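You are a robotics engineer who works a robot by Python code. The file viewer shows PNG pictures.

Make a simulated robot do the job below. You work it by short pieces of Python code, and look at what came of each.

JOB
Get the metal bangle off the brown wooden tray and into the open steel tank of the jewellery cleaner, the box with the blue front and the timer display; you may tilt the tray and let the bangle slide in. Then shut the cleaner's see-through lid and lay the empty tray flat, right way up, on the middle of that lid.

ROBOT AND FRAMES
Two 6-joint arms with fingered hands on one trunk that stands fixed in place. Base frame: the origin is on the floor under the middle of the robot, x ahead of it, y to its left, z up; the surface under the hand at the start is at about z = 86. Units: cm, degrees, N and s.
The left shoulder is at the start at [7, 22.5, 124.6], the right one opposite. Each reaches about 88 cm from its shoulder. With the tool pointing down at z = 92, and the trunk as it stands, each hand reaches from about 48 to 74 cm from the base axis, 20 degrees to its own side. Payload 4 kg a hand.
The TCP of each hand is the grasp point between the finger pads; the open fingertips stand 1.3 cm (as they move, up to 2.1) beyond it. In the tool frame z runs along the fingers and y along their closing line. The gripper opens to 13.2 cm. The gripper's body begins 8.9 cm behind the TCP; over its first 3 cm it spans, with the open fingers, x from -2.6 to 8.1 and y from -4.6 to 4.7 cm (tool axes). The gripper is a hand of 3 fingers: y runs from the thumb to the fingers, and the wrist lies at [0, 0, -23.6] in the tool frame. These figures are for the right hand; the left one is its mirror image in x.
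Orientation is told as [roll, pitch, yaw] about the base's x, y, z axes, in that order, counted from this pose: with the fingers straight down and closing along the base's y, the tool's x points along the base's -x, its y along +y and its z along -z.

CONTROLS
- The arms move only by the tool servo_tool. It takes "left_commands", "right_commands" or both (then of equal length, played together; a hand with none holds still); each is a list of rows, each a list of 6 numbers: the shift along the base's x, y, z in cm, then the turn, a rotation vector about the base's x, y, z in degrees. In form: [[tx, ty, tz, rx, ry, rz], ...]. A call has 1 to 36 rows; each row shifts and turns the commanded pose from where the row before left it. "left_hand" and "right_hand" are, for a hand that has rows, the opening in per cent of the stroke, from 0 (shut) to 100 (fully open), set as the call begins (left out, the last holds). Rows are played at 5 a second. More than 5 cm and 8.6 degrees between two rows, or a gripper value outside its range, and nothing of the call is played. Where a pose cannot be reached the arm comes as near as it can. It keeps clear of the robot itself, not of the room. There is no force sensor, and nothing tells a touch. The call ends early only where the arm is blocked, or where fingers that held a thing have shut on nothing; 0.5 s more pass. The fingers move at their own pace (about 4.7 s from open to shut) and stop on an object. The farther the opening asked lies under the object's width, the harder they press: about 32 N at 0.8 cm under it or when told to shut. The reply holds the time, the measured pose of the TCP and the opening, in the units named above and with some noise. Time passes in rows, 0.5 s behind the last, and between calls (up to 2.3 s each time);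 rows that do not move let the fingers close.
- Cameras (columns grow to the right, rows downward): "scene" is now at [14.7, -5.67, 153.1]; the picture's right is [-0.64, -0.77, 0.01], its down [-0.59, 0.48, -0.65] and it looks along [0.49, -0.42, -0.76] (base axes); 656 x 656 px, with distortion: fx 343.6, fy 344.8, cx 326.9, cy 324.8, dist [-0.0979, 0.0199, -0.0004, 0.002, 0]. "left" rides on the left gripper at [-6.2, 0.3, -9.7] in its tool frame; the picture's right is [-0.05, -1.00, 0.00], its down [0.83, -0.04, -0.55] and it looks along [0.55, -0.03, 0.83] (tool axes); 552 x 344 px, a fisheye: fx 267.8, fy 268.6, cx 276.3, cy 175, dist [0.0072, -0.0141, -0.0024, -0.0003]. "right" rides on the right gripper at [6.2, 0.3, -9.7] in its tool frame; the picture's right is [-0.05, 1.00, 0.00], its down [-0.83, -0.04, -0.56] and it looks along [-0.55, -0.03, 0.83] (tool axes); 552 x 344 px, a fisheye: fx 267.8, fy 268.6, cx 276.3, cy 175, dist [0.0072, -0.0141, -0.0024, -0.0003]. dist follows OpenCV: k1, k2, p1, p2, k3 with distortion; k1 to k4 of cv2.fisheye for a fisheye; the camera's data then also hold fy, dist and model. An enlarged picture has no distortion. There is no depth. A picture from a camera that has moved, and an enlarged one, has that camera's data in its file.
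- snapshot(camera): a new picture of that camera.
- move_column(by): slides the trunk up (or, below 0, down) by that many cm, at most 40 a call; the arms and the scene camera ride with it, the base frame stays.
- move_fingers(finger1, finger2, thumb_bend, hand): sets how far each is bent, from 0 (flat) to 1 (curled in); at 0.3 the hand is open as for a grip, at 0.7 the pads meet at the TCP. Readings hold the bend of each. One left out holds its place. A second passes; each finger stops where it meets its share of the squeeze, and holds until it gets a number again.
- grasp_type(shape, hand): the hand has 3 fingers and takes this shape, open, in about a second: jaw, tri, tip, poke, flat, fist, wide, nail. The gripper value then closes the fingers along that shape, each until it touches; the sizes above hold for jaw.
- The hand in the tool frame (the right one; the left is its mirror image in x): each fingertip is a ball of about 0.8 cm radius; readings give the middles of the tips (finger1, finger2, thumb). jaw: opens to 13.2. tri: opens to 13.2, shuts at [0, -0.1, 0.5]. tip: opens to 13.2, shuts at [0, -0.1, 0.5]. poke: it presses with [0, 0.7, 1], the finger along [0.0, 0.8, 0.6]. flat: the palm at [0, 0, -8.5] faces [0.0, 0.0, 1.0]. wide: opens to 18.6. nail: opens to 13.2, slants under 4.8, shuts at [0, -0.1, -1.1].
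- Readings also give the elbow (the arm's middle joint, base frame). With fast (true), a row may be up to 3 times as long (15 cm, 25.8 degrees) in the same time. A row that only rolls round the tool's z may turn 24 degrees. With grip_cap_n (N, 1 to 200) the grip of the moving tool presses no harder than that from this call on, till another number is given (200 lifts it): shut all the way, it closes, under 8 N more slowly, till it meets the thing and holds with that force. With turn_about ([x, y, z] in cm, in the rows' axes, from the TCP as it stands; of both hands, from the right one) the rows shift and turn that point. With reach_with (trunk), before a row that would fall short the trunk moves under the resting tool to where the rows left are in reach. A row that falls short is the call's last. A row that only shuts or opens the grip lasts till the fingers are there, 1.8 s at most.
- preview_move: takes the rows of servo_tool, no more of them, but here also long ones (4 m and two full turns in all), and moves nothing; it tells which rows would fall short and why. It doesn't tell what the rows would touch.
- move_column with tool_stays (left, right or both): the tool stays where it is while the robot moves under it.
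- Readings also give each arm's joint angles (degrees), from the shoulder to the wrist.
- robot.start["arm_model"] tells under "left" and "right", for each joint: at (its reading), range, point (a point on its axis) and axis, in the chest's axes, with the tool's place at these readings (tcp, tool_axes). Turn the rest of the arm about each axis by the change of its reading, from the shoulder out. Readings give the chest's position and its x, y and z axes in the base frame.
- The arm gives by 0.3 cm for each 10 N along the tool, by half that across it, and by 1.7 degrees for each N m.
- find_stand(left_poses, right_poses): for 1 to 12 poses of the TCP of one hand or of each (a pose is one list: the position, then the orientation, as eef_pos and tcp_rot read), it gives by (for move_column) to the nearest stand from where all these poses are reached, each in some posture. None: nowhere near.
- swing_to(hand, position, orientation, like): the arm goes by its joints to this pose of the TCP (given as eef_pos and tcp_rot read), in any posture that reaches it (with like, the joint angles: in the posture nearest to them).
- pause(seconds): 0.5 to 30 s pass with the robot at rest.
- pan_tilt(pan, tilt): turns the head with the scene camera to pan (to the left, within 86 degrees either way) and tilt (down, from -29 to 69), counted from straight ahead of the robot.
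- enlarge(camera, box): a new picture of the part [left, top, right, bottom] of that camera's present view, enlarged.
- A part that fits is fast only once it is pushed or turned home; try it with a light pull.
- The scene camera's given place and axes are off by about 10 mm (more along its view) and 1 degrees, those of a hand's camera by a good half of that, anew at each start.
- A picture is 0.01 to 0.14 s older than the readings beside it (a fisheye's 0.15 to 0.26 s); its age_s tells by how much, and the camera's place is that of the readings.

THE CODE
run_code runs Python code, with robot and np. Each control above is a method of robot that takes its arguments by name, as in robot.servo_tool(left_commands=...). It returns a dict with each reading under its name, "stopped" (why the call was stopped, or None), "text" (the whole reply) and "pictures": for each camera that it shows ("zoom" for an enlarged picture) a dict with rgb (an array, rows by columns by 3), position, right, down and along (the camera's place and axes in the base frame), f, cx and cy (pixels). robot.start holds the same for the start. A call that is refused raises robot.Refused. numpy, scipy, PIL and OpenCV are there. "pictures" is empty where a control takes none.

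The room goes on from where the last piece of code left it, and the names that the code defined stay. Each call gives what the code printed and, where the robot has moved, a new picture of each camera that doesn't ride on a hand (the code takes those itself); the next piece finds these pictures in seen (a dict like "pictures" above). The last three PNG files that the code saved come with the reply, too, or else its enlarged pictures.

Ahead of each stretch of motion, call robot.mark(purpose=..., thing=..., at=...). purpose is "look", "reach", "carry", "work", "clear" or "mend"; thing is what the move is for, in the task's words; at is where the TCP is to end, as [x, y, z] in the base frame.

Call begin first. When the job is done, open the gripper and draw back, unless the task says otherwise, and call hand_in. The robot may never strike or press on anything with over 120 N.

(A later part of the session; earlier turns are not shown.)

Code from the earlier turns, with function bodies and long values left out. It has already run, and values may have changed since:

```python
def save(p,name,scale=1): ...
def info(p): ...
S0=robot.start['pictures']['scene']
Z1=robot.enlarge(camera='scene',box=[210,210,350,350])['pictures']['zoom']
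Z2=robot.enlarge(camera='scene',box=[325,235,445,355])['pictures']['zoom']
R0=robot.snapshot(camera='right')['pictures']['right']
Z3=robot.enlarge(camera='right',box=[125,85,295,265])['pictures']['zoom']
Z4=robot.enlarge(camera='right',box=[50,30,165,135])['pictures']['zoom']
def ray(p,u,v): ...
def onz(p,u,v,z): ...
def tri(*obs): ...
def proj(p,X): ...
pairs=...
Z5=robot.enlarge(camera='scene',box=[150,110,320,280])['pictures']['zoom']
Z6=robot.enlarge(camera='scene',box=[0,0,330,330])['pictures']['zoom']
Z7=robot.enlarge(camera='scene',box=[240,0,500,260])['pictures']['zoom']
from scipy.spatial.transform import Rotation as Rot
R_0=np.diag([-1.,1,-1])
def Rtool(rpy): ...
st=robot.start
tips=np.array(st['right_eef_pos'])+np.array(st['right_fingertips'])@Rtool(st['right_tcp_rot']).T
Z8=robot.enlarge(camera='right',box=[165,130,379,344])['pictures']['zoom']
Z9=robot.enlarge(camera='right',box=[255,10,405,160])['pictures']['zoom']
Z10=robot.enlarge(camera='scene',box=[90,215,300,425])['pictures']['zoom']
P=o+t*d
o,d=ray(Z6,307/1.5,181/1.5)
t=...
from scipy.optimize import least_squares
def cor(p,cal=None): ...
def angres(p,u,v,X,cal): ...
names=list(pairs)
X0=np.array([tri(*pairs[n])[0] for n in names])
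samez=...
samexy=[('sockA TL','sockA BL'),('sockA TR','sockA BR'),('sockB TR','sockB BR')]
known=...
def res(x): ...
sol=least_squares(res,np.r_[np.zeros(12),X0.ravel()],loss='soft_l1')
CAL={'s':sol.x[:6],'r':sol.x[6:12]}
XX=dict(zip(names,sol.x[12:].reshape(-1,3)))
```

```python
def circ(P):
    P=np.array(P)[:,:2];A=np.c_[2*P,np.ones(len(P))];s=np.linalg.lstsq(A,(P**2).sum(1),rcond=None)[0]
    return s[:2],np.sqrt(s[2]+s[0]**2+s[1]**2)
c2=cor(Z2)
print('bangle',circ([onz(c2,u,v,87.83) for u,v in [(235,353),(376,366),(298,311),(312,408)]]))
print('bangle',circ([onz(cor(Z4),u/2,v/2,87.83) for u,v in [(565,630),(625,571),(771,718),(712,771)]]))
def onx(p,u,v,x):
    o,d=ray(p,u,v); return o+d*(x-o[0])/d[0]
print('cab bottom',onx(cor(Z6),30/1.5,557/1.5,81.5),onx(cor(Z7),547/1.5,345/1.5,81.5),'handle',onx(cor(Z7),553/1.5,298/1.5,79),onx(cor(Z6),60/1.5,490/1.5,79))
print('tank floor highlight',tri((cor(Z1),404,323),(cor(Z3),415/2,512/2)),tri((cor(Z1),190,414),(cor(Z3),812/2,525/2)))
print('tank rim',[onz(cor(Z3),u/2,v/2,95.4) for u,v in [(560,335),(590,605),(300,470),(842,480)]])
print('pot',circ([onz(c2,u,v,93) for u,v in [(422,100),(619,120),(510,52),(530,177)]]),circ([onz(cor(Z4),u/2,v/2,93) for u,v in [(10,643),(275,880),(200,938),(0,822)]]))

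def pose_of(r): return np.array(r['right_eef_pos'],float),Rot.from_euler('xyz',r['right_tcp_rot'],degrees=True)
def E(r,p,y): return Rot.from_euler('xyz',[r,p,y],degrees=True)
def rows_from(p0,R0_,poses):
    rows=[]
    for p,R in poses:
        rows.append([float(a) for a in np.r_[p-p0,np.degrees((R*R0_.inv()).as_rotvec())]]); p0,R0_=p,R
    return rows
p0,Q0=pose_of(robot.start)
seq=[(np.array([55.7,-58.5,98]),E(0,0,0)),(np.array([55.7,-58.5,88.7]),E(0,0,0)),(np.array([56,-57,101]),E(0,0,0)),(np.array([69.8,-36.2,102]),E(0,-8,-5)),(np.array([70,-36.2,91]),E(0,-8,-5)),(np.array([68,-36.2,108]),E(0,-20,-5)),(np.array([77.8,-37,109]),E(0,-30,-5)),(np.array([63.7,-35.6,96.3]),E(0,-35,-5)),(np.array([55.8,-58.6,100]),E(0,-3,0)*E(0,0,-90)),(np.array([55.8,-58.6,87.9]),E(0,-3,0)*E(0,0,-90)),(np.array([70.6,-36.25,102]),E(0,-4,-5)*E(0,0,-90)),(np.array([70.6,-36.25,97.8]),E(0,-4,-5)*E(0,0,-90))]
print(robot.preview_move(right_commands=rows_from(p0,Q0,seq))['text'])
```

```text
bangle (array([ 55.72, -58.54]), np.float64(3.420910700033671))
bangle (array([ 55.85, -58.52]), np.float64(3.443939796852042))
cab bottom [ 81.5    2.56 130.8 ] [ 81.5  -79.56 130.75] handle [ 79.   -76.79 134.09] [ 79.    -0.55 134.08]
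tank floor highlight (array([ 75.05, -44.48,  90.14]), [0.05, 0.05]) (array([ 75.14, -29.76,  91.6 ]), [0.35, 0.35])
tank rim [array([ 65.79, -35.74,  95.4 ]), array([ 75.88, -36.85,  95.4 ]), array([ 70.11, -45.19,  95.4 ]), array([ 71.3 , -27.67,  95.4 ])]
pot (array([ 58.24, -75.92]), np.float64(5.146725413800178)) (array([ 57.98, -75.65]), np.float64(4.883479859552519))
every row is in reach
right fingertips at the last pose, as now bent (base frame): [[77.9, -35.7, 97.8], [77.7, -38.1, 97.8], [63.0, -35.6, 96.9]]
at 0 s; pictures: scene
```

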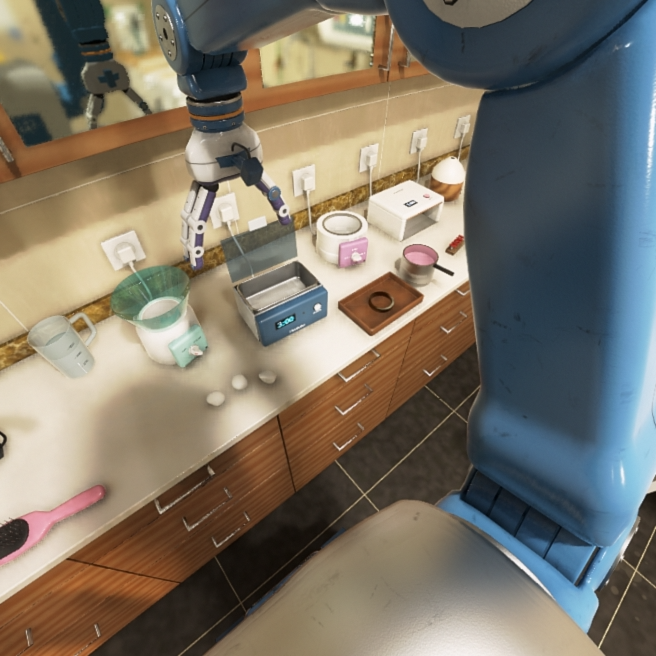

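```python
from scipy.interpolate import CubicSpline, PchipInterpolator
from scipy.special import comb
AM=robot.start['arm_model']['right']
CH_P=np.array(robot.start['chest position']); CH_R=np.array(robot.start['chest axes']).T
def fk(q,pts=False):
    R=np.eye(3);t=np.zeros(3);P=[]
    for i in range(7):
        a=np.array(AM['axis'][i]);c=np.array(AM['point'][i]);P.append(CH_P+CH_R@(R@c+t))
        if not a.any(): continue
        Ri=Rot.from_rotvec(a/np.linalg.norm(a)*np.radians(q[i]-AM['at'][i])).as_matrix()
        t=t+R@(c-Ri@c);R=R@Ri
    p=CH_P+CH_R@(R@np.array(AM['tcp'])+t); M=CH_R@R@np.array(AM['tool_axes']).T
    return (p,M,np.array(P)) if pts else (p,M)
def ik(p,Q,q0):
    M=Q.as_matrix()@R_0
    def f(x):
        q=np.insert(x,2,0);pp,MM=fk(q);return np.r_[pp-p,20*Rot.from_matrix(MM@M.T).as_rotvec()]
    s=least_squares(f,np.delete(np.array(q0,float),2));return np.insert(s.x,2,0),np.linalg.norm(s.fun)
print(fk(robot.start['right_joint angles'])[0])
def bez(ctrl):
    C=np.array(ctrl,float);n=len(C)-1
    return lambda s: sum(comb(n,i)*s**i*(1-s)**(n-i)*C[i] for i in range(n+1))
def timed(fun,v=3.5,w=6.0,ramp=3,nmin=3):
    """fun(s)->(p,Q); rows with smooth start and stop"""
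    ss=np.linspace(0,1,301);PP=[fun(s) for s in ss]
    c=np.r_[0,np.cumsum([max(np.linalg.norm(b[0]-a[0])/v,np.degrees((b[1]*a[1].inv()).magnitude())/w,1e-9) for a,b in zip(PP,PP[1:])])]
    n=max(nmin,int(np.ceil(c[-1]+ramp)))
    k=np.arange(n)+.5; vel=np.minimum(1,np.minimum(k,n-k)/ramp); u=np.cumsum(vel)/vel.sum()
    return [fun(np.interp(x*c[-1],c,ss)) for x in u]
def slerp(Qa,Qb,s): return Rot.from_rotvec((Qb*Qa.inv()).as_rotvec()*s)*Qa
CMD=[p0.copy(),Q0]
def show(r):
    print({k:r[k] for k in ['stopped','time','right_eef_pos','right_tcp_rot','right_finger_gap','right_shape','right_bend','right_fingertips','right_joint angles','chest position']})
def play(poses,**kw):
    global LAST
    r=robot.servo_tool(right_commands=rows_from(CMD[0],CMD[1],poses),**kw)
    CMD[0],CMD[1]=poses[-1]; LAST=r; show(r); print('cmd',CMD[0],CMD[1].as_euler('xyz',degrees=True)); return r
def path(ctrl,Q,**kw):
    b=bez([CMD[0]]+list(ctrl));Qa=CMD[1]
    return timed(lambda s:(b(s),slerp(Qa,Q,s)),**kw)
def snap(cam,name=None,scale=2):
    p=robot.snapshot(camera=cam)['pictures'][cam];p['cam']=cam[0]
    if name: save(p,name,scale)
    return p
def zoom(cam,box,name=None,scale=2):
    p=robot.enlarge(camera=cam,box=[int(b) for b in box])['pictures']['zoom'];p['cam']=cam[0]
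    if name: save(p,name,scale)
    return p
q=robot.start['right_joint angles']
for p,Q in seq:
    q,e=ik(p,Q,q);print(p,q,round(e,2))
robot.mark(purpose='reach',thing='metal bangle',at=[55.8,-58.5,88.7])
ps=path([[55.8,-58.5,112],[55.8,-58.5,96]],E(0,0,0),v=4)
print(len(ps))
r=play(ps,right_hand=70)
R1=snap('right','r1.png')
```

```text
[ 52.45 -22.57 125.12]
[ 55.7 -58.5  98. ] [ 118.03   40.89    0.     50.19  -20.15  -63.22 -118.  ] 0.0
[ 55.7 -58.5  88.7] [ 102.72   38.79    0.     43.51   -9.49  -56.83 -122.88] 0.0
[ 56 -57 101] [ 123.31   40.11    0.     53.77  -23.02  -64.79 -114.89] 0.0
[ 69.8 -36.2 102. ] [115.22  13.86   0.    48.05  -5.56 -58.69 -95.42] 0.0
[ 70.  -36.2  91. ] [101.51  13.31   0.    41.75  -1.9  -51.55 -97.16] 0.0
[ 68.  -36.2 108. ] [134.04  17.15   0.    74.13 -13.58 -39.35 -90.52] 0.0
[ 77.8 -37.  109. ] [119.95  14.07   0.    49.57  -3.79 -39.94 -96.84] 0.0
[ 63.7 -35.6  96.3] [ 130.43   23.7     0.    100.39   36.95    8.08 -146.25] 0.0
[ 55.8 -58.6 100. ] [ 123.74   42.8     0.     54.78  156.58   60.93 -206.64] 0.0
[ 55.8 -58.6  87.9] [ 104.21   40.1     0.     47.46  170.8    51.52 -213.8 ] 0.0
[ 70.6  -36.25 102.  ] [ 106.43   12.79    0.     30.59  176.76   71.51 -186.49] 0.0
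[ 70.6  -36.25  97.8 ] [ 102.13   12.75    0.     29.79  177.7    68.1  -186.79] 0.0
16
{'stopped': None, 'time': 4.5, 'right_eef_pos': [55.59, -58.44, 95.94], 'right_tcp_rot': [0.1, 0.0, 0.1], 'right_finger_gap': 9.22, 'right_shape': 'jaw', 'right_bend': [0.42, 0.42, 0.42], 'right_fingertips': [[1.18, 5.28, 0.62], [-1.2, 5.35, 0.58], [-0.01, -5.43, 0.45]], 'right_joint angles': [123.1, 44.4, 0.0, 58.7, -25.8, -58.1, -115.6], 'chest position': [2.5, -0.07, 124.57]}
cmd [ 55.8 -58.5  96. ] [0. 0. 0.]
at 4 s; pictures: scene, r1.png
```

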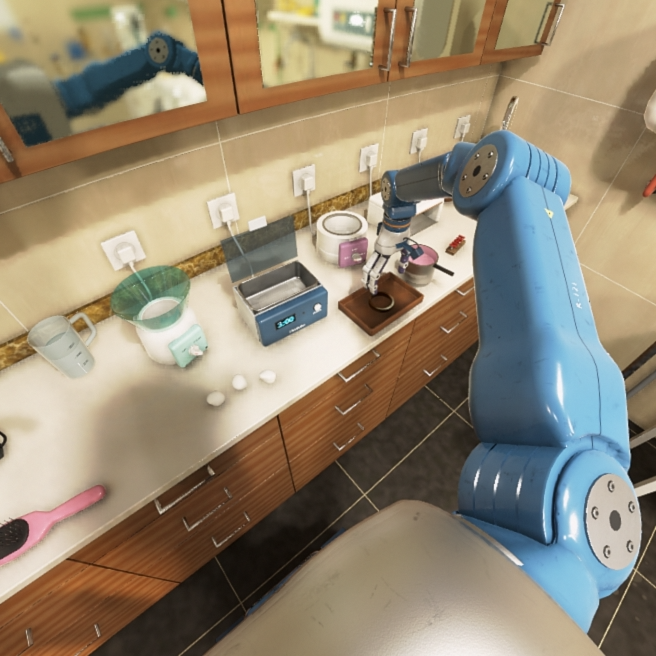

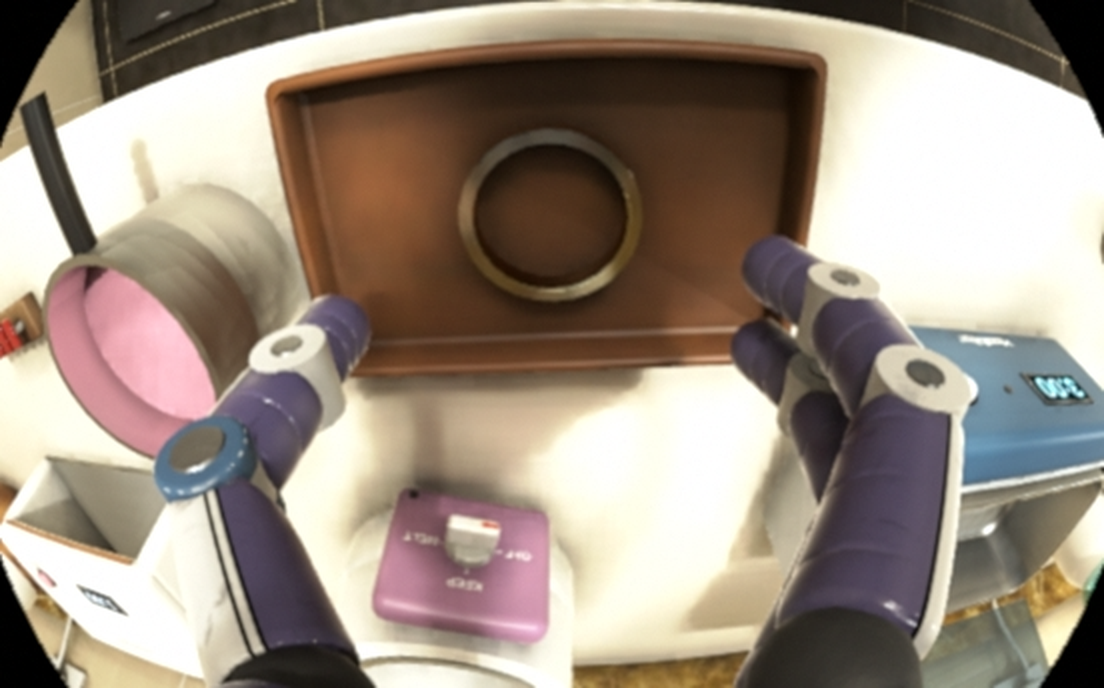

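```python
LOG=[robot.start,r]
A1=zoom('right',[125,10,420,200],'a1.png')
A2=zoom('right',[440,150,552,344],'a2.png')
A3=zoom('scene',[330,225,445,340],'a3.png',1.5)
def tipsof(r): return np.array(r['right_eef_pos'])+np.array(r['right_fingertips'])@Rtool(r['right_tcp_rot']).T
tips1=tipsof(r); print(proj(cor(A3),tips1)*1.5, proj(cor(A1),tips1)*2)
for n in names:
    if 'tray' in n or 'bangle' in n: print(n,proj(cor(A1),XX[n])*2)
for n in ['led','disp TL','disp TR','body FL','body BR','lid bot left','lid top left','tab top left']: print(n,proj(cor(A2),XX[n])*2)
print(fk(r['right_joint angles'],True), r['right_elbow'])
```

```text
[[369.22 569.88]
 [309.87 525.76]
 [594.31 392.3 ]] [[897.65 706.92]
 [877.04 832.38]
 [246.21 804.34]]
tray near left top [[1031.54  323.11]]
tray near right top [[ 76.45 377.81]]
tray far right top [[253.26 860.62]]
tray far left top [[912.8  839.04]]
tray far right inner bottom [[273.98 816.18]]
bangle top centre [[566.97 634.34]]
led [[624.53 123.16]]
disp TL [[858.75 150.86]]
disp TR [[709.54 146.37]]
body FL [[962.3  248.73]]
body BR [[345.63 386.06]]
lid bot left [[730.84 418.76]]
lid top left [[1154.75  895.62]]
tab top left [[ 999.42 1032.26]]
(array([ 53.9 , -58.45,  97.08]), array([[-1.  , -0.  ,  0.02],
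       [-0.  ,  1.  ,  0.  ],
       [-0.02,  0.  , -1.  ]]), array([[  7.1 , -15.57, 124.61],
       [  7.1 , -22.57, 124.61],
       [ 12.9 , -29.35, 128.39],
       [ 28.05, -45.14, 134.69],
       [ 36.63, -50.63, 131.78],
       [ 53.42, -58.47, 120.7 ],
       [ 53.53, -58.47, 115.21]])) [27.88, -45.14, 134.67]
at 4 s; pictures: a1.png, a2.png, a3.png
```

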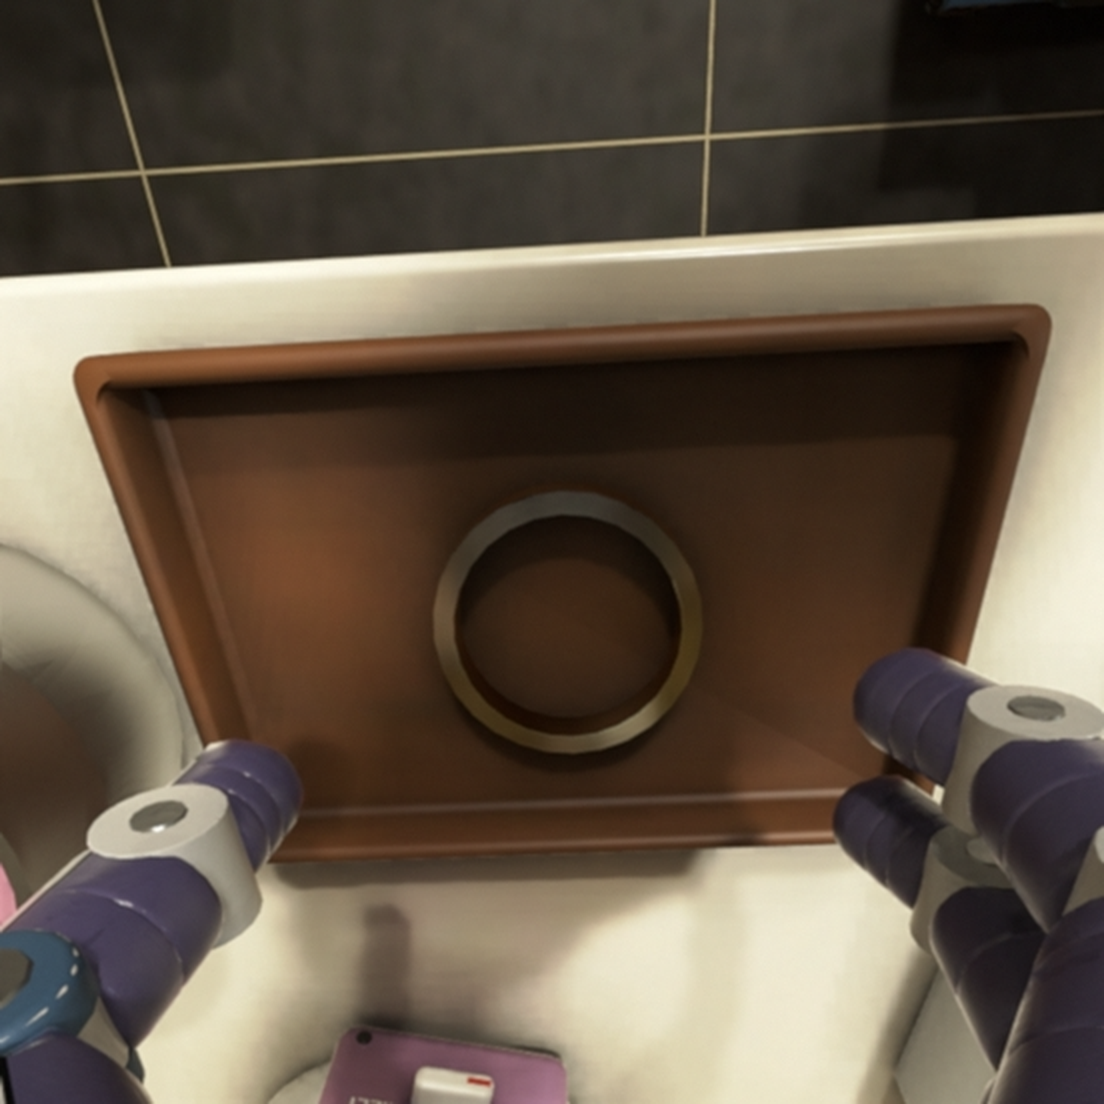

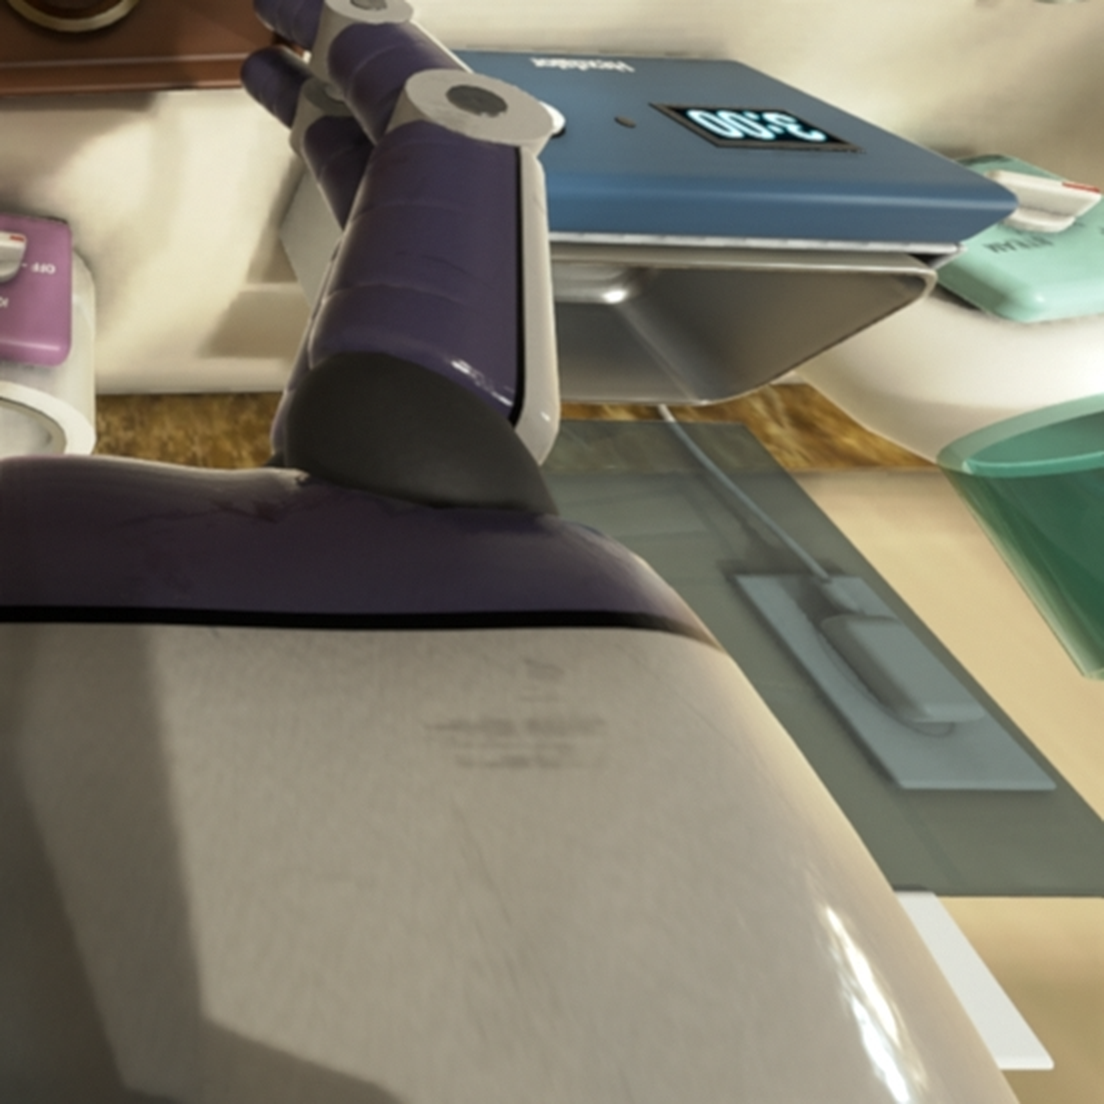

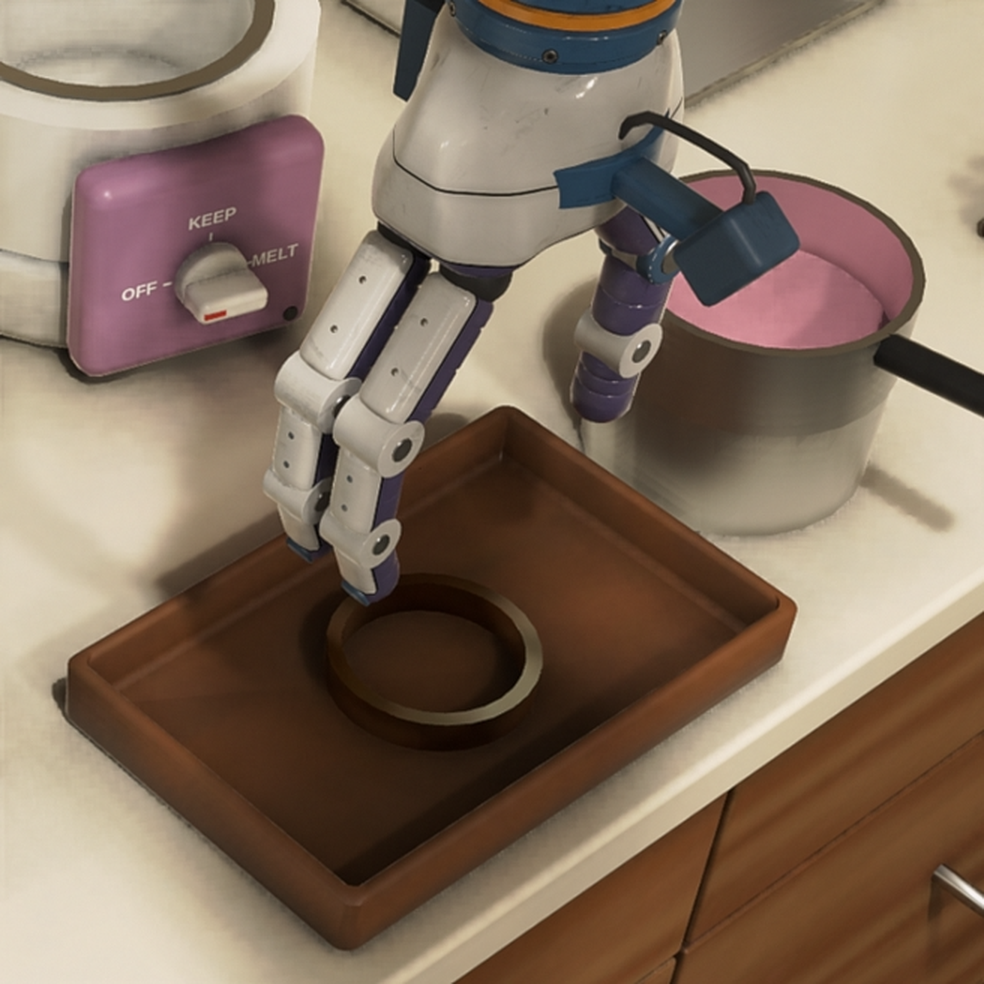

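```python
pairs={k:list(v) for k,v in pairs.items()}
pairs['led'].append((A2,625/2,121/2)); pairs['disp TL'].append((A2,860/2,150/2)); pairs['disp TR'].append((A2,712/2,146/2))
pairs['body FL'].append((A2,961/2,248/2)); pairs['lid bot left'].append((A2,741/2,423/2)); pairs['tab top left'].append((A2,1053/2,1067/2)); pairs['tab bot left'].append((A2,932/2,893/2))
pairs['knob red'].append((A1,479/2,1081/2)); pairs['steam red'].append((A2,1080/2,186/2))
pairs['sockB BR'].append((A2,735/2,575/2)); pairs['sockB BL'].append((A2,860/2,577/2)); pairs['sockB TR'].append((A2,900/2,788/2))
pairs['pink led']=[(A3,290/1.5,313/1.5),(A1,364/2,1038/2)]
pairs['tray near left top'].append((A1,1036/2,320/2)); pairs['tray near right top'].append((A1,87/2,372/2))
pairs['bangle top centre'].append((A1,567/2,632/2))
known=[(Z5,312/1.5,893/1.5,tips[0],0.003),(Z5,787/1.5,660/1.5,tips[2],0.003),(A3,370/1.5,574/1.5,tips1[0],0.002),(A3,599/1.5,395/1.5,tips1[2],0.002),
 (A1,908/2,700/2,tips1[0],0.01),(A1,879/2,820/2,tips1[1],0.01),(A1,250/2,790/2,tips1[2],0.01)]
def runBA():
    global names,CAL,XX
    names=list(pairs)
    X0=np.array([tri(*[(cor(p),u,v) for p,u,v in pairs[n]])[0] for n in names])
    sol=least_squares(res,np.r_[CAL['s'],CAL['r'],X0.ravel()],loss='soft_l1')
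    print(sol.x[:12],sol.cost)
    CAL={'s':sol.x[:6],'r':sol.x[6:12]}
    XX=dict(zip(names,sol.x[12:].reshape(-1,3)))
    for n in names:
        if not n.startswith(('sock','st')): print(n,XX[n],tri(*[(cor(p),u,v) for p,u,v in pairs[n]]))
runBA()
for z in (87.6,87.8,88.0):
    print(z,circ([onz(cor(A1),u/2,v/2,z) for u,v in [(433,622),(702,620),(567,491),(567,753)]]),circ([onz(cor(A3),u/1.5,v/1.5,z) for u,v in [(327,640),(544,660),(425,573),(446,724)]]))
# bangle height from scene: near outer top and bottom
P=onz(cor(A3),446/1.5,724/1.5,87.8)
for h in (1.0,1.2,1.4): print(h,proj(cor(A3),P-[0,0,h])*1.5,'bottom seen at v=750')
print('tray bottom corner',tri((cor(Z2),250,552),(cor(Z4),886/2,457/2)))
for z in (85.7,86,86.3): print(z,onz(cor(A1),0,278/2,z),onz(cor(A1),550,214/2,z),onz(cor(A3),240/1.5,984/1.5,z),onz(cor(A3),984/1.5,568/1.5,z))
```

```text
[-0.43  0.39  1.34  0.68 -0.58  0.76 -0.06  0.17 -0.6  -0.85 -0.42  0.37] 878.5173453859304
lid top left [ 78.14 -27.8  108.76] (array([ 78.12, -27.82, 108.75]), [0.04, 0.04])
lid bot left [ 77.66 -27.79  96.79] (array([ 77.66, -27.78,  96.79]), [0.02, 0.06, 0.07])
lid bot right [ 75.71 -46.1   96.79] (array([ 75.9 , -46.27,  96.56]), [0.03, 0.03])
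tab top left [ 77.99 -35.   110.52] (array([ 77.96, -35.02, 110.52]), [0.06, 0.08, 0.03])
tab top right [ 77.52 -39.26 110.52] (array([ 78.3 , -39.74, 109.89]), [0.05, 0.05])
tab bot left [ 77.68 -35.01 108.23] (array([ 77.66, -35.  , 108.23]), [0.04, 0.1, 0.09])
tab bot right [ 77.13 -39.24 108.23] (array([ 77.15, -39.25, 108.21]), [0.01, 0.01])
body FL [ 66.1  -26.63  95.42] (array([ 66.06, -26.7 ,  95.48]), [0.14, 0.16, 0.04])
body FR [ 64.12 -44.93  95.42] (array([ 64.22, -45.06,  95.21]), [0.02, 0.02])
body BL [ 77.76 -27.66  95.43] (array([ 77.21, -27.55,  96.09]), [0.03, 0.03])
body BR [ 75.84 -46.14  95.42] (array([ 76.11, -46.4 ,  95.07]), [0.07, 0.07])
led [ 62.29 -37.54  92.01] (array([ 62.3 , -37.53,  92.03]), [0.05, 0.03, 0.02])
button [ 61.52 -41.23  92.18] (array([ 61.52, -41.23,  92.18]), [0.0, 0.0])
disp TL [ 63.13 -29.79  93.22] (array([ 63.11, -29.81,  93.25]), [0.06, 0.07, 0.02])
disp TR [ 62.59 -35.37  93.21] (array([ 62.58, -35.38,  93.22]), [0.04, 0.05, 0.02])
tray near left top [ 49.93 -48.86  88.2 ] (array([ 49.98, -48.83,  88.23]), [0.12, 0.05, 0.07])
tray near right top [ 49.64 -67.99  88.2 ] (array([ 49.67, -67.83,  88.43]), [0.07, 0.1, 0.06])
tray far right top [ 62.13 -68.14  88.2 ] (array([ 62.25, -68.42,  87.91]), [0.01, 0.01])
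tray far left top [ 62.5  -48.92  88.2 ] (array([ 62.53, -49.03,  88.12]), [0.1, 0.1])
tray far right inner bottom [ 61.74 -67.91  86.49] (array([ 61.77, -68.  ,  86.39]), [0.01, 0.01])
bangle top centre [ 55.99 -58.56  87.54] (array([ 56.  , -58.53,  87.57]), [0.07, 0.04, 0.04])
knob red [ 70.51 -62.46  90.11] (array([ 70.51, -62.44,  90.07]), [0.06, 0.02, 0.05])
pink led [ 71.59 -67.29  87.17] (array([ 71.57, -67.27,  87.14]), [0.05, 0.05])
87.6 (array([ 56.06, -58.55]), np.float64(3.4227005337898393)) (array([ 56.07, -58.55]), np.float64(3.3955685497547496))
87.8 (array([ 55.98, -58.55]), np.float64(3.3859753273321305)) (array([ 55.95, -58.39]), np.float64(3.38499633604445))
88.0 (array([ 55.9 , -58.54]), np.float64(3.3492501208745558)) (array([ 55.82, -58.22]), np.float64(3.3744241223342))
1.0 [[442.09 746.51]] bottom seen at v=750
1.2 [[441.33 750.95]] bottom seen at v=750
1.4 [[440.57 755.37]] bottom seen at v=750
tray bottom corner (array([ 49.91, -48.71,  85.97]), [0.04, 0.04])
85.7 [ 47.87 -70.53  85.7 ] [ 48.23 -46.78  85.7 ] [ 51.17 -45.59  85.7 ] [ 48.07 -76.75  85.7 ]
86 [ 47.88 -70.35  86.  ] [ 48.24 -46.94  86.  ] [ 51.01 -45.41  86.  ] [ 47.92 -76.42  86.  ]
86.3 [ 47.9  -70.17  86.3 ] [ 48.25 -47.1   86.3 ] [ 50.85 -45.23  86.3 ] [ 47.77 -76.1   86.3 ]
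at 4 s; pictures: none, as the robot has not moved
```

```python
for k in ('BR','BL','TR'):
    o=pairs['sockB '+k].pop(); print(k,np.array(o[1:])*2,proj(cor(A2),XX['sockA '+k])*2); pairs['sockA '+k].append(o)
runBA()
for z in (87.6,87.8,88.0):
    print(z,circ([onz(cor(A1),u/2,v/2,z) for u,v in [(433,622),(702,620),(567,491),(567,753)]]),circ([onz(cor(A3),u/1.5,v/1.5,z) for u,v in [(327,640),(544,660),(425,573),(446,724)]]))
print('tray bottom corner',tri((cor(Z2),250,552),(cor(Z4),886/2,457/2)))
for z in (85.7,86,86.3): print(z,onz(cor(A1),0,278/2,z),onz(cor(A1),550,214/2,z),onz(cor(Z2),160,652,z),onz(cor(A3),984/1.5,568/1.5,z))
```

```text
BR [735. 575.] [[1594.61 1054.09]]
BL [860. 577.] [[1799.26 1055.12]]
TR [900. 788.] [[2362.8 1717. ]]
[-0.49  0.19  1.19  0.46 -0.37 -0.13 -0.08  0.36 -0.56 -0.12 -0.36 -0.22] 17.09049010560001
lid top left [ 78.56 -27.76 108.  ] (array([ 78.55, -27.77, 107.99]), [0.03, 0.03])
lid bot left [ 77.4  -27.68  96.43] (array([ 77.41, -27.66,  96.41]), [0.05, 0.04, 0.03])
lid bot right [ 75.76 -46.14  96.42] (array([ 75.85, -46.22,  96.31]), [0.0, 0.0])
tab top left [ 77.99 -34.82 110.17] (array([ 77.97, -34.83, 110.18]), [0.03, 0.04, 0.03])
tab top right [ 77.67 -39.18 110.17] (array([ 78.59, -39.71, 109.42]), [0.01, 0.01])
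tab bot left [ 77.65 -34.83 107.89] (array([ 77.64, -34.83, 107.88]), [0.02, 0.02, 0.03])
tab bot right [ 77.24 -39.17 107.89] (array([ 77.41, -39.23, 107.74]), [0.05, 0.05])
body FL [ 65.82 -26.64  95.19] (array([ 65.78, -26.71,  95.23]), [0.11, 0.12, 0.02])
body FR [ 64.08 -45.08  95.18] (array([ 64.14, -45.15,  95.06]), [0.0, 0.0])
body BL [ 77.43 -27.56  95.19] (array([ 77.18, -27.51,  95.49]), [0.02, 0.02])
body BR [ 75.76 -46.1   95.18] (array([ 76.04, -46.35,  94.82]), [0.05, 0.05])
led [ 62.04 -37.61  91.91] (array([ 62.06, -37.6 ,  91.92]), [0.05, 0.03, 0.03])
button [ 61.37 -41.36  92.01] (array([ 61.38, -41.35,  92.01]), [0.02, 0.02])
disp TL [ 62.83 -29.85  93.06] (array([ 62.83, -29.86,  93.07]), [0.03, 0.03, 0.0])
disp TR [ 62.34 -35.43  93.08] (array([ 62.34, -35.43,  93.08]), [0.01, 0.01, 0.01])
tray near left top [ 49.78 -49.04  88.41] (array([ 49.8 , -49.  ,  88.38]), [0.09, 0.07, 0.03])
tray near right top [ 49.66 -68.04  88.42] (array([ 49.64, -67.88,  88.77]), [0.11, 0.07, 0.04])
tray far right top [ 62.07 -68.12  88.41] (array([ 62.24, -68.52,  88.  ]), [0.02, 0.02])
tray far left top [ 62.24 -48.88  88.41] (array([ 62.37, -49.15,  88.04]), [0.09, 0.09])
tray far right inner bottom [ 61.72 -68.06  86.54] (array([ 61.74, -68.11,  86.49]), [0.01, 0.01])
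bangle top centre [ 55.84 -58.6   87.8 ] (array([ 55.85, -58.58,  87.8 ]), [0.04, 0.02, 0.02])
knob red [ 70.38 -62.34  90.06] (array([ 70.4 , -62.36,  90.07]), [0.01, 0.05, 0.04])
pink led [ 71.33 -67.08  87.25] (array([ 71.34, -67.08,  87.27]), [0.03, 0.03])
87.6 (array([ 55.98, -58.59]), np.float64(3.4128542952920062)) (array([ 56.03, -58.79]), np.float64(3.400525539179969))
87.8 (array([ 55.91, -58.59]), np.float64(3.376391677114434)) (array([ 55.9 , -58.63]), np.float64(3.389977223695156))
88.0 (array([ 55.84, -58.58]), np.float64(3.33992905893518)) (array([ 55.77, -58.46]), np.float64(3.3794289082104556))
tray bottom corner (array([ 49.7 , -48.96,  86.03]), [0.03, 0.03])
85.7 [ 47.88 -70.74  85.7 ] [ 48.04 -46.87  85.7 ] [ 48.29 -42.1   85.7 ] [ 48.26 -77.36  85.7 ]
86 [ 47.9  -70.56  86.  ] [ 48.05 -47.03  86.  ] [ 48.14 -41.94  86.  ] [ 48.11 -77.04  86.  ]
86.3 [ 47.92 -70.37  86.3 ] [ 48.07 -47.19  86.3 ] [ 47.99 -41.77  86.3 ] [ 47.96 -76.71  86.3 ]
at 4 s; pictures: none, as the robot has not moved
```

```python
def sync(): CMD[0],CMD[1]=pose_of(LAST)
sync()
robot.mark(purpose='reach',thing='metal bangle',at=[55.9,-58.6,88.1])
r=play(path([[55.9,-58.55,92],[55.9,-58.55,88.1]],E(0,0,0),v=2.5,ramp=2)); LOG.append(r)
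if r['stopped'] is None and abs(r['right_eef_pos'][2]-88.1)<0.3:
    r=play([(CMD[0],CMD[1])],right_hand=35,grip_cap_n=14); LOG.append(r)
B1=snap('right','b1.png')
B2=zoom('scene',[325,235,435,345],'b2.png',1.5)
```

```text
{'stopped': None, 'time': 6.0, 'right_eef_pos': [55.93, -58.57, 88.04], 'right_tcp_rot': [0.0, 0.3, 0.0], 'right_finger_gap': 9.22, 'right_shape': 'jaw', 'right_bend': [0.42, 0.42, 0.42], 'right_fingertips': [[1.18, 5.28, 0.62], [-1.2, 5.35, 0.58], [-0.01, -5.43, 0.45]], 'right_joint angles': [108.6, 41.6, 0.0, 51.6, -14.7, -52.8, -121.2], 'chest position': [2.53, -0.08, 124.57]}
cmd [ 55.9  -58.55  88.1 ] [ 0.  0. -0.]
{'stopped': None, 'time': 7.5, 'right_eef_pos': [55.85, -58.63, 88.21], 'right_tcp_rot': [0.0, 0.2, 0.0], 'right_finger_gap': 5.99, 'right_shape': 'jaw', 'right_bend': [0.53, 0.53, 0.51], 'right_fingertips': [[1.19, 3.59, 0.55], [-1.23, 3.7, 0.51], [-0.01, -4.12, 0.43]], 'right_joint angles': [108.7, 41.6, 0.0, 51.8, -14.7, -52.7, -121.1], 'chest position': [2.52, -0.07, 124.57]}
cmd [ 55.9  -58.55  88.1 ] [ 0.  0. -0.]
at 7 s; pictures: scene, b1.png, b2.png
```

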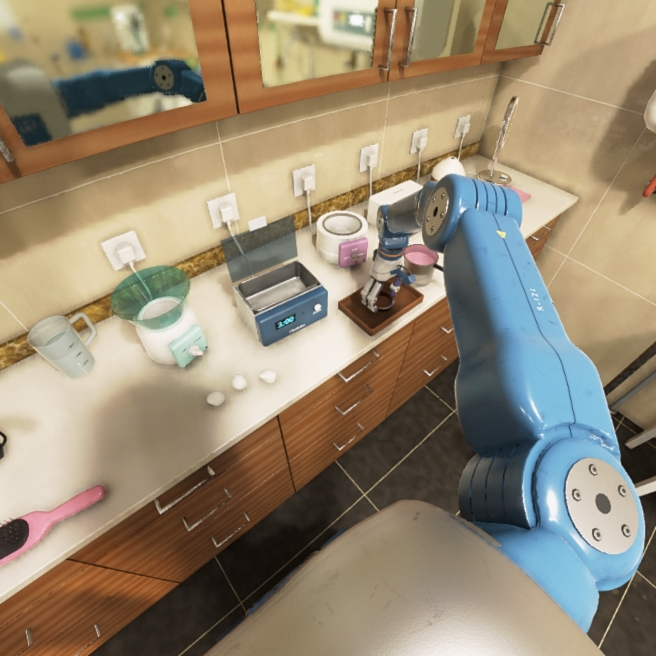

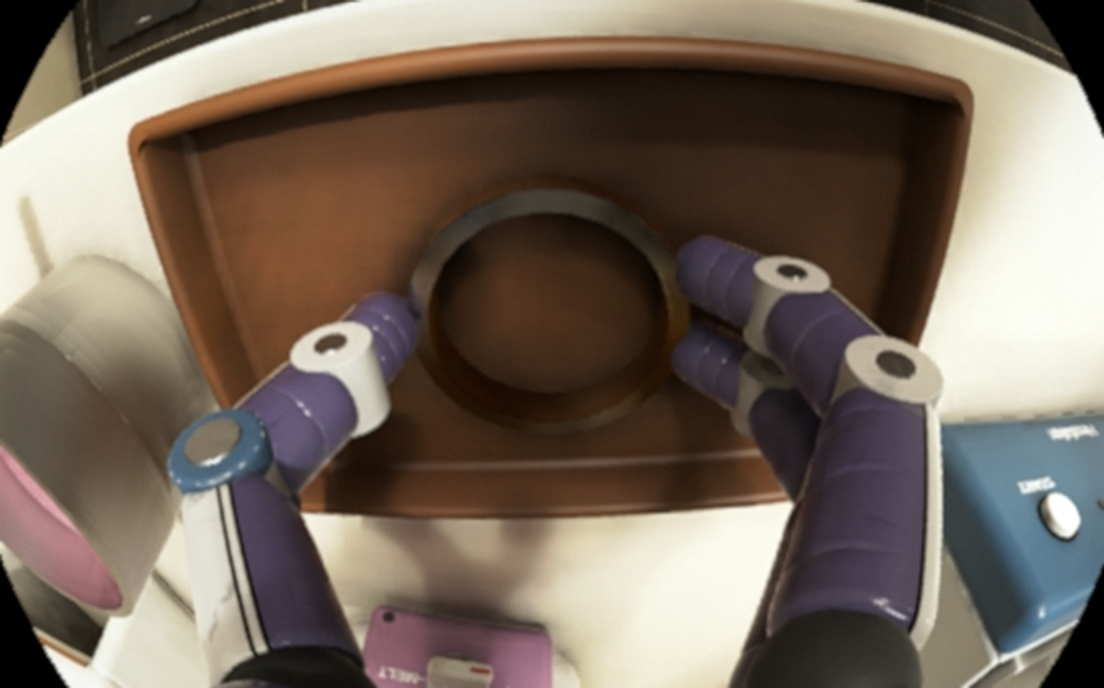

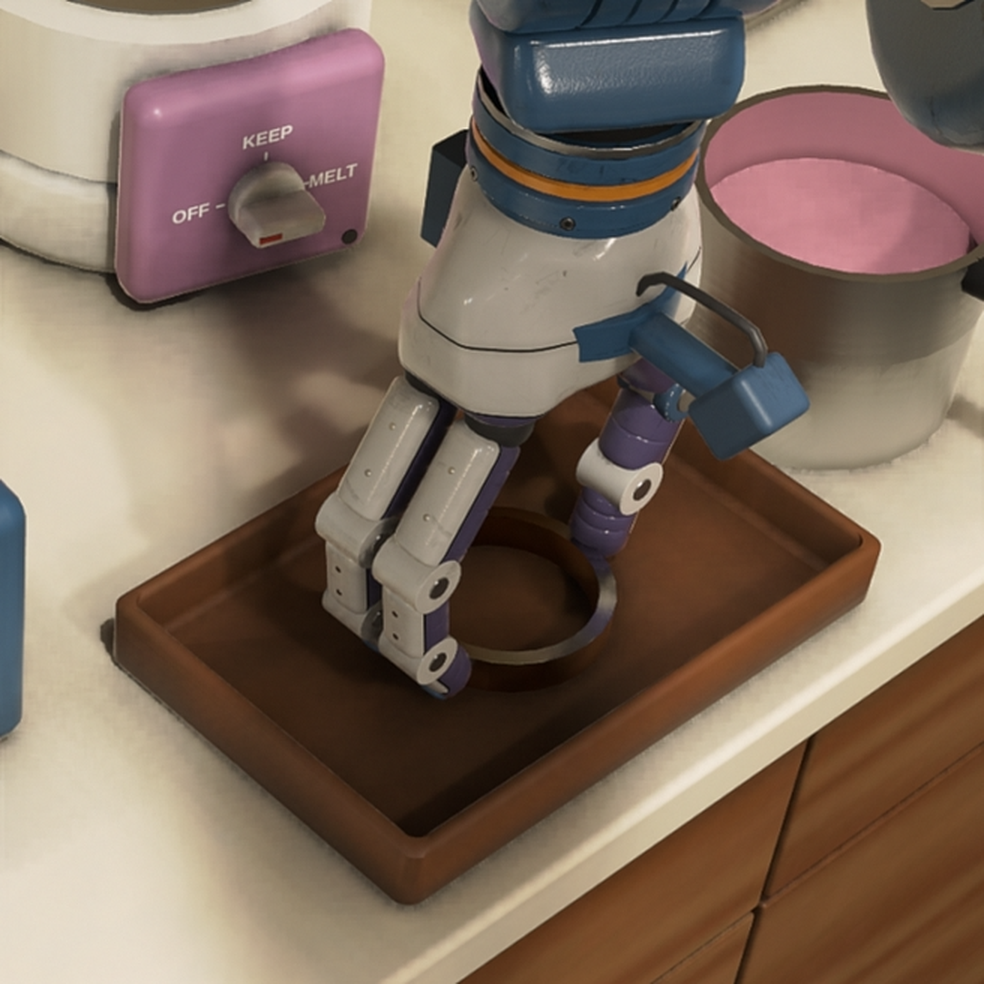

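```python
sync()
ps=path([[55.9,-58.6,101],[57,-56,104],[70.5,-36.4,105],[70.5,-36.4,99]],E(0,-4,-5),v=3.5)
for p,Q in ps: print(p)
print(robot.preview_move(right_commands=rows_from(CMD[0],CMD[1],ps+[(np.array([70.5,-36.4,89.5]),E(0,-4,-5))]))['text'])
robot.mark(purpose='carry',thing='metal bangle',at=[70.5,-36.4,91])
r=play(ps); LOG.append(r)
C1=snap('right','c1.png')
C2=zoom('scene',[215,215,345,345],'c2.png',1.5)
```

```text
[ 55.85 -58.63  88.78]
[ 55.88 -58.58  90.49]
[ 56.02 -58.34  93.32]
[ 56.51 -57.51  96.58]
[ 57.57 -55.8   99.31]
[ 59.11 -53.38 101.14]
[ 60.88 -50.67 102.21]
[ 62.74 -47.86 102.76]
[ 64.64 -45.03 102.92]
[ 66.54 -42.21 102.72]
[ 68.42 -39.44 102.07]
[ 69.87 -37.31 100.89]
[ 70.45 -36.47  99.56]
[ 70.5 -36.4  99. ]
every row is in reach
right fingertips at the last pose, as now bent (base frame): [[69.7, -32.7, 88.9], [72.1, -32.8, 89.1], [70.2, -40.5, 89.1]]
{'stopped': None, 'time': 11.6, 'right_eef_pos': [70.61, -36.4, 99.04], 'right_tcp_rot': [0.1, -3.8, -5.1], 'right_finger_gap': 5.98, 'right_shape': 'jaw', 'right_bend': [0.53, 0.53, 0.51], 'right_fingertips': [[1.19, 3.59, 0.55], [-1.23, 3.7, 0.51], [-0.01, -4.12, 0.43]], 'right_joint angles': [112.9, 14.1, 0.0, 46.1, -5.2, -61.4, -95.9], 'chest position': [2.54, -0.08, 124.57]}
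cmd [ 70.5 -36.4  99. ] [-0. -4. -5.]
at 12 s; pictures: scene, c1.png, c2.png
```

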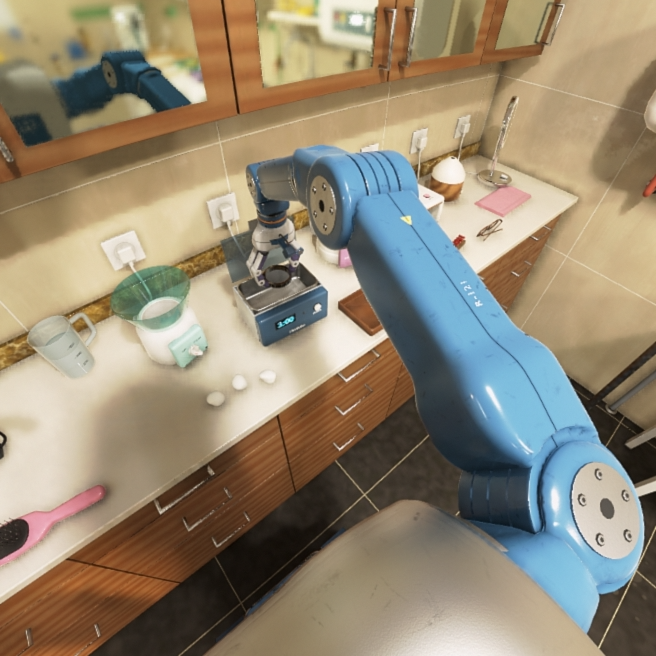

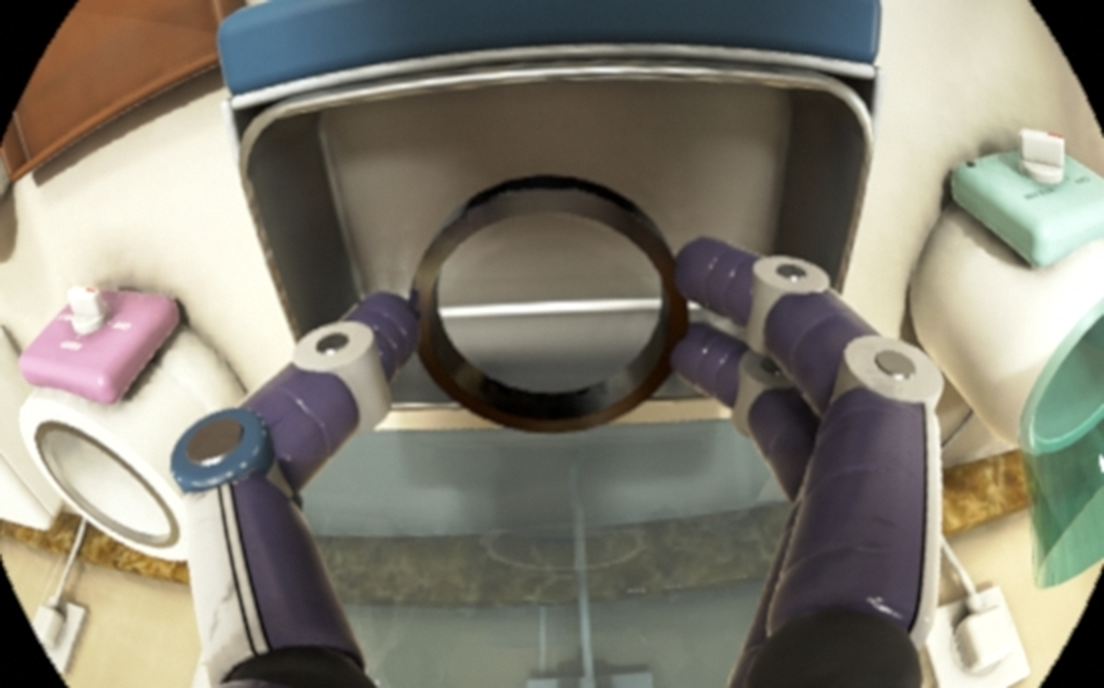

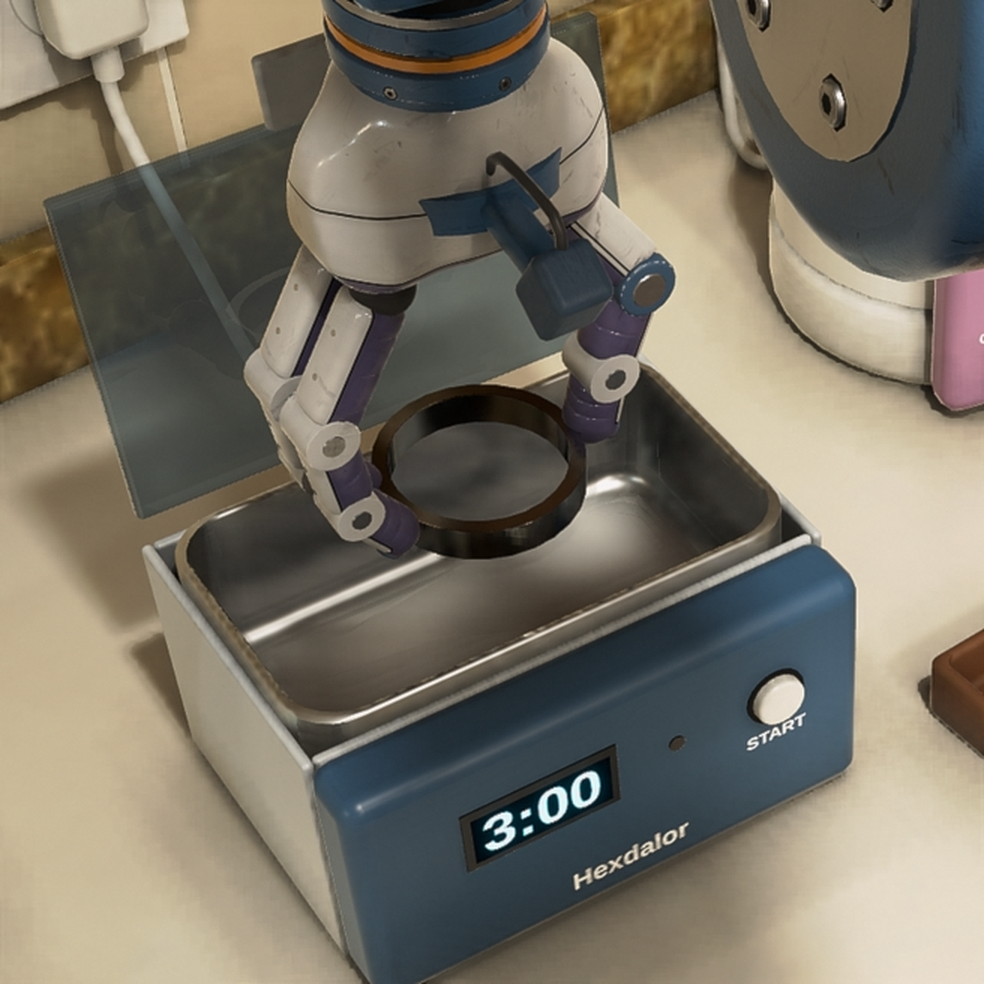

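```python
C3=zoom('right',[100,0,450,230],'c3.png')
CC=np.mean([XX['body '+k] for k in ('FL','FR','BL','BR')],0)
ey=(XX['body FL']+XX['body BL']-XX['body FR']-XX['body BR']);ey[2]=0;ey/=np.linalg.norm(ey);ex=np.array([ey[1],-ey[0],0]);ez=np.array([0,0,1.])
print(CC,ex,np.degrees(np.arctan2(ex[1],ex[0])))
def loc(P): P=np.array(P);return np.array([(P-CC)@ex,(P-CC)@ey,P[2]])
def glob(a,b,z): return np.array([CC[0],CC[1],0])+a*ex+b*ey+z*ez
for z in (88,89,90,91,92):
    print(z,loc(onz(cor(C1),333/2,200/2,z)),loc(onz(cor(C1),786/2,180/2,z)),loc(onz(cor(C1),550/2,307/2,z)),'|',loc(onz(cor(Z3),368/2,420/2,z)),loc(onz(cor(Z3),600/2,518/2,z)),'|',loc(onz(cor(C2),330/1.5,602/1.5,z)))
for z in (95.2,95.6,96,96.4):
    print(z,loc(onz(cor(C1),252/2,200/2,z)),loc(onz(cor(C1),860/2,200/2,z)),loc(onz(cor(C1),560/2,73/2,z)),loc(onz(cor(C2),230/1.5,642/1.5,z)),loc(onz(cor(C2),720/1.5,440/1.5,z)),loc(onz(cor(C2),560/1.5,625/1.5,z)))
```

```text
[ 70.77 -36.34  95.18] [ 1.   -0.09  0.  ] -5.26391709679366
88 [ 0.27 -9.67 88.  ] [ 0.26  9.95 88.  ] [ 6.43 -0.52 88.  ] | [ 2.51 -9.85 88.  ] [ 6.51 -1.56 88.  ] | [ 7.53  2.93 88.  ]
89 [-0.09 -9.19 89.  ] [-0.1   9.49 89.  ] [ 5.78 -0.48 89.  ] | [ 1.95 -9.38 89.  ] [ 5.86 -1.27 89.  ] | [ 6.51  3.28 89.  ]
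90 [-0.44 -8.72 90.  ] [-0.45  9.03 90.  ] [ 5.13 -0.44 90.  ] | [ 1.39 -8.91 90.  ] [ 5.22 -0.98 90.  ] | [ 5.49  3.63 90.  ]
91 [-0.8  -8.24 91.  ] [-0.81  8.57 91.  ] [ 4.48 -0.4  91.  ] | [ 0.83 -8.44 91.  ] [ 4.57 -0.69 91.  ] | [ 4.47  3.98 91.  ]
92 [-1.15 -7.76 92.  ] [-1.16  8.11 92.  ] [ 3.83 -0.36 92.  ] | [ 0.27 -7.97 92.  ] [ 3.92 -0.4  92.  ] | [ 3.45  4.33 92.  ]
95.2 [-2.68 -8.94 95.2 ] [-1.8   9.26 95.2 ] [-5.19  0.38 95.2 ] [ 0.29  8.9  95.2 ] [-0.01 -9.2  95.2 ] [-4.82 -0.14 95.2 ]
95.6 [-2.81 -8.67 95.6 ] [-1.96  9.   95.6 ] [-5.25  0.38 95.6 ] [-0.12  9.02 95.6 ] [-0.42 -8.96 95.6 ] [-5.19  0.04 95.6 ]
96 [-2.94 -8.4  96.  ] [-2.11  8.74 96.  ] [-5.31  0.37 96.  ] [-0.53  9.13 96.  ] [-0.82 -8.71 96.  ] [-5.56  0.22 96.  ]
96.4 [-3.07 -8.13 96.4 ] [-2.27  8.48 96.4 ] [-5.36  0.37 96.4 ] [-0.93  9.25 96.4 ] [-1.23 -8.47 96.4 ] [-5.93  0.4  96.4 ]
at 12 s; pictures: c3.png
```

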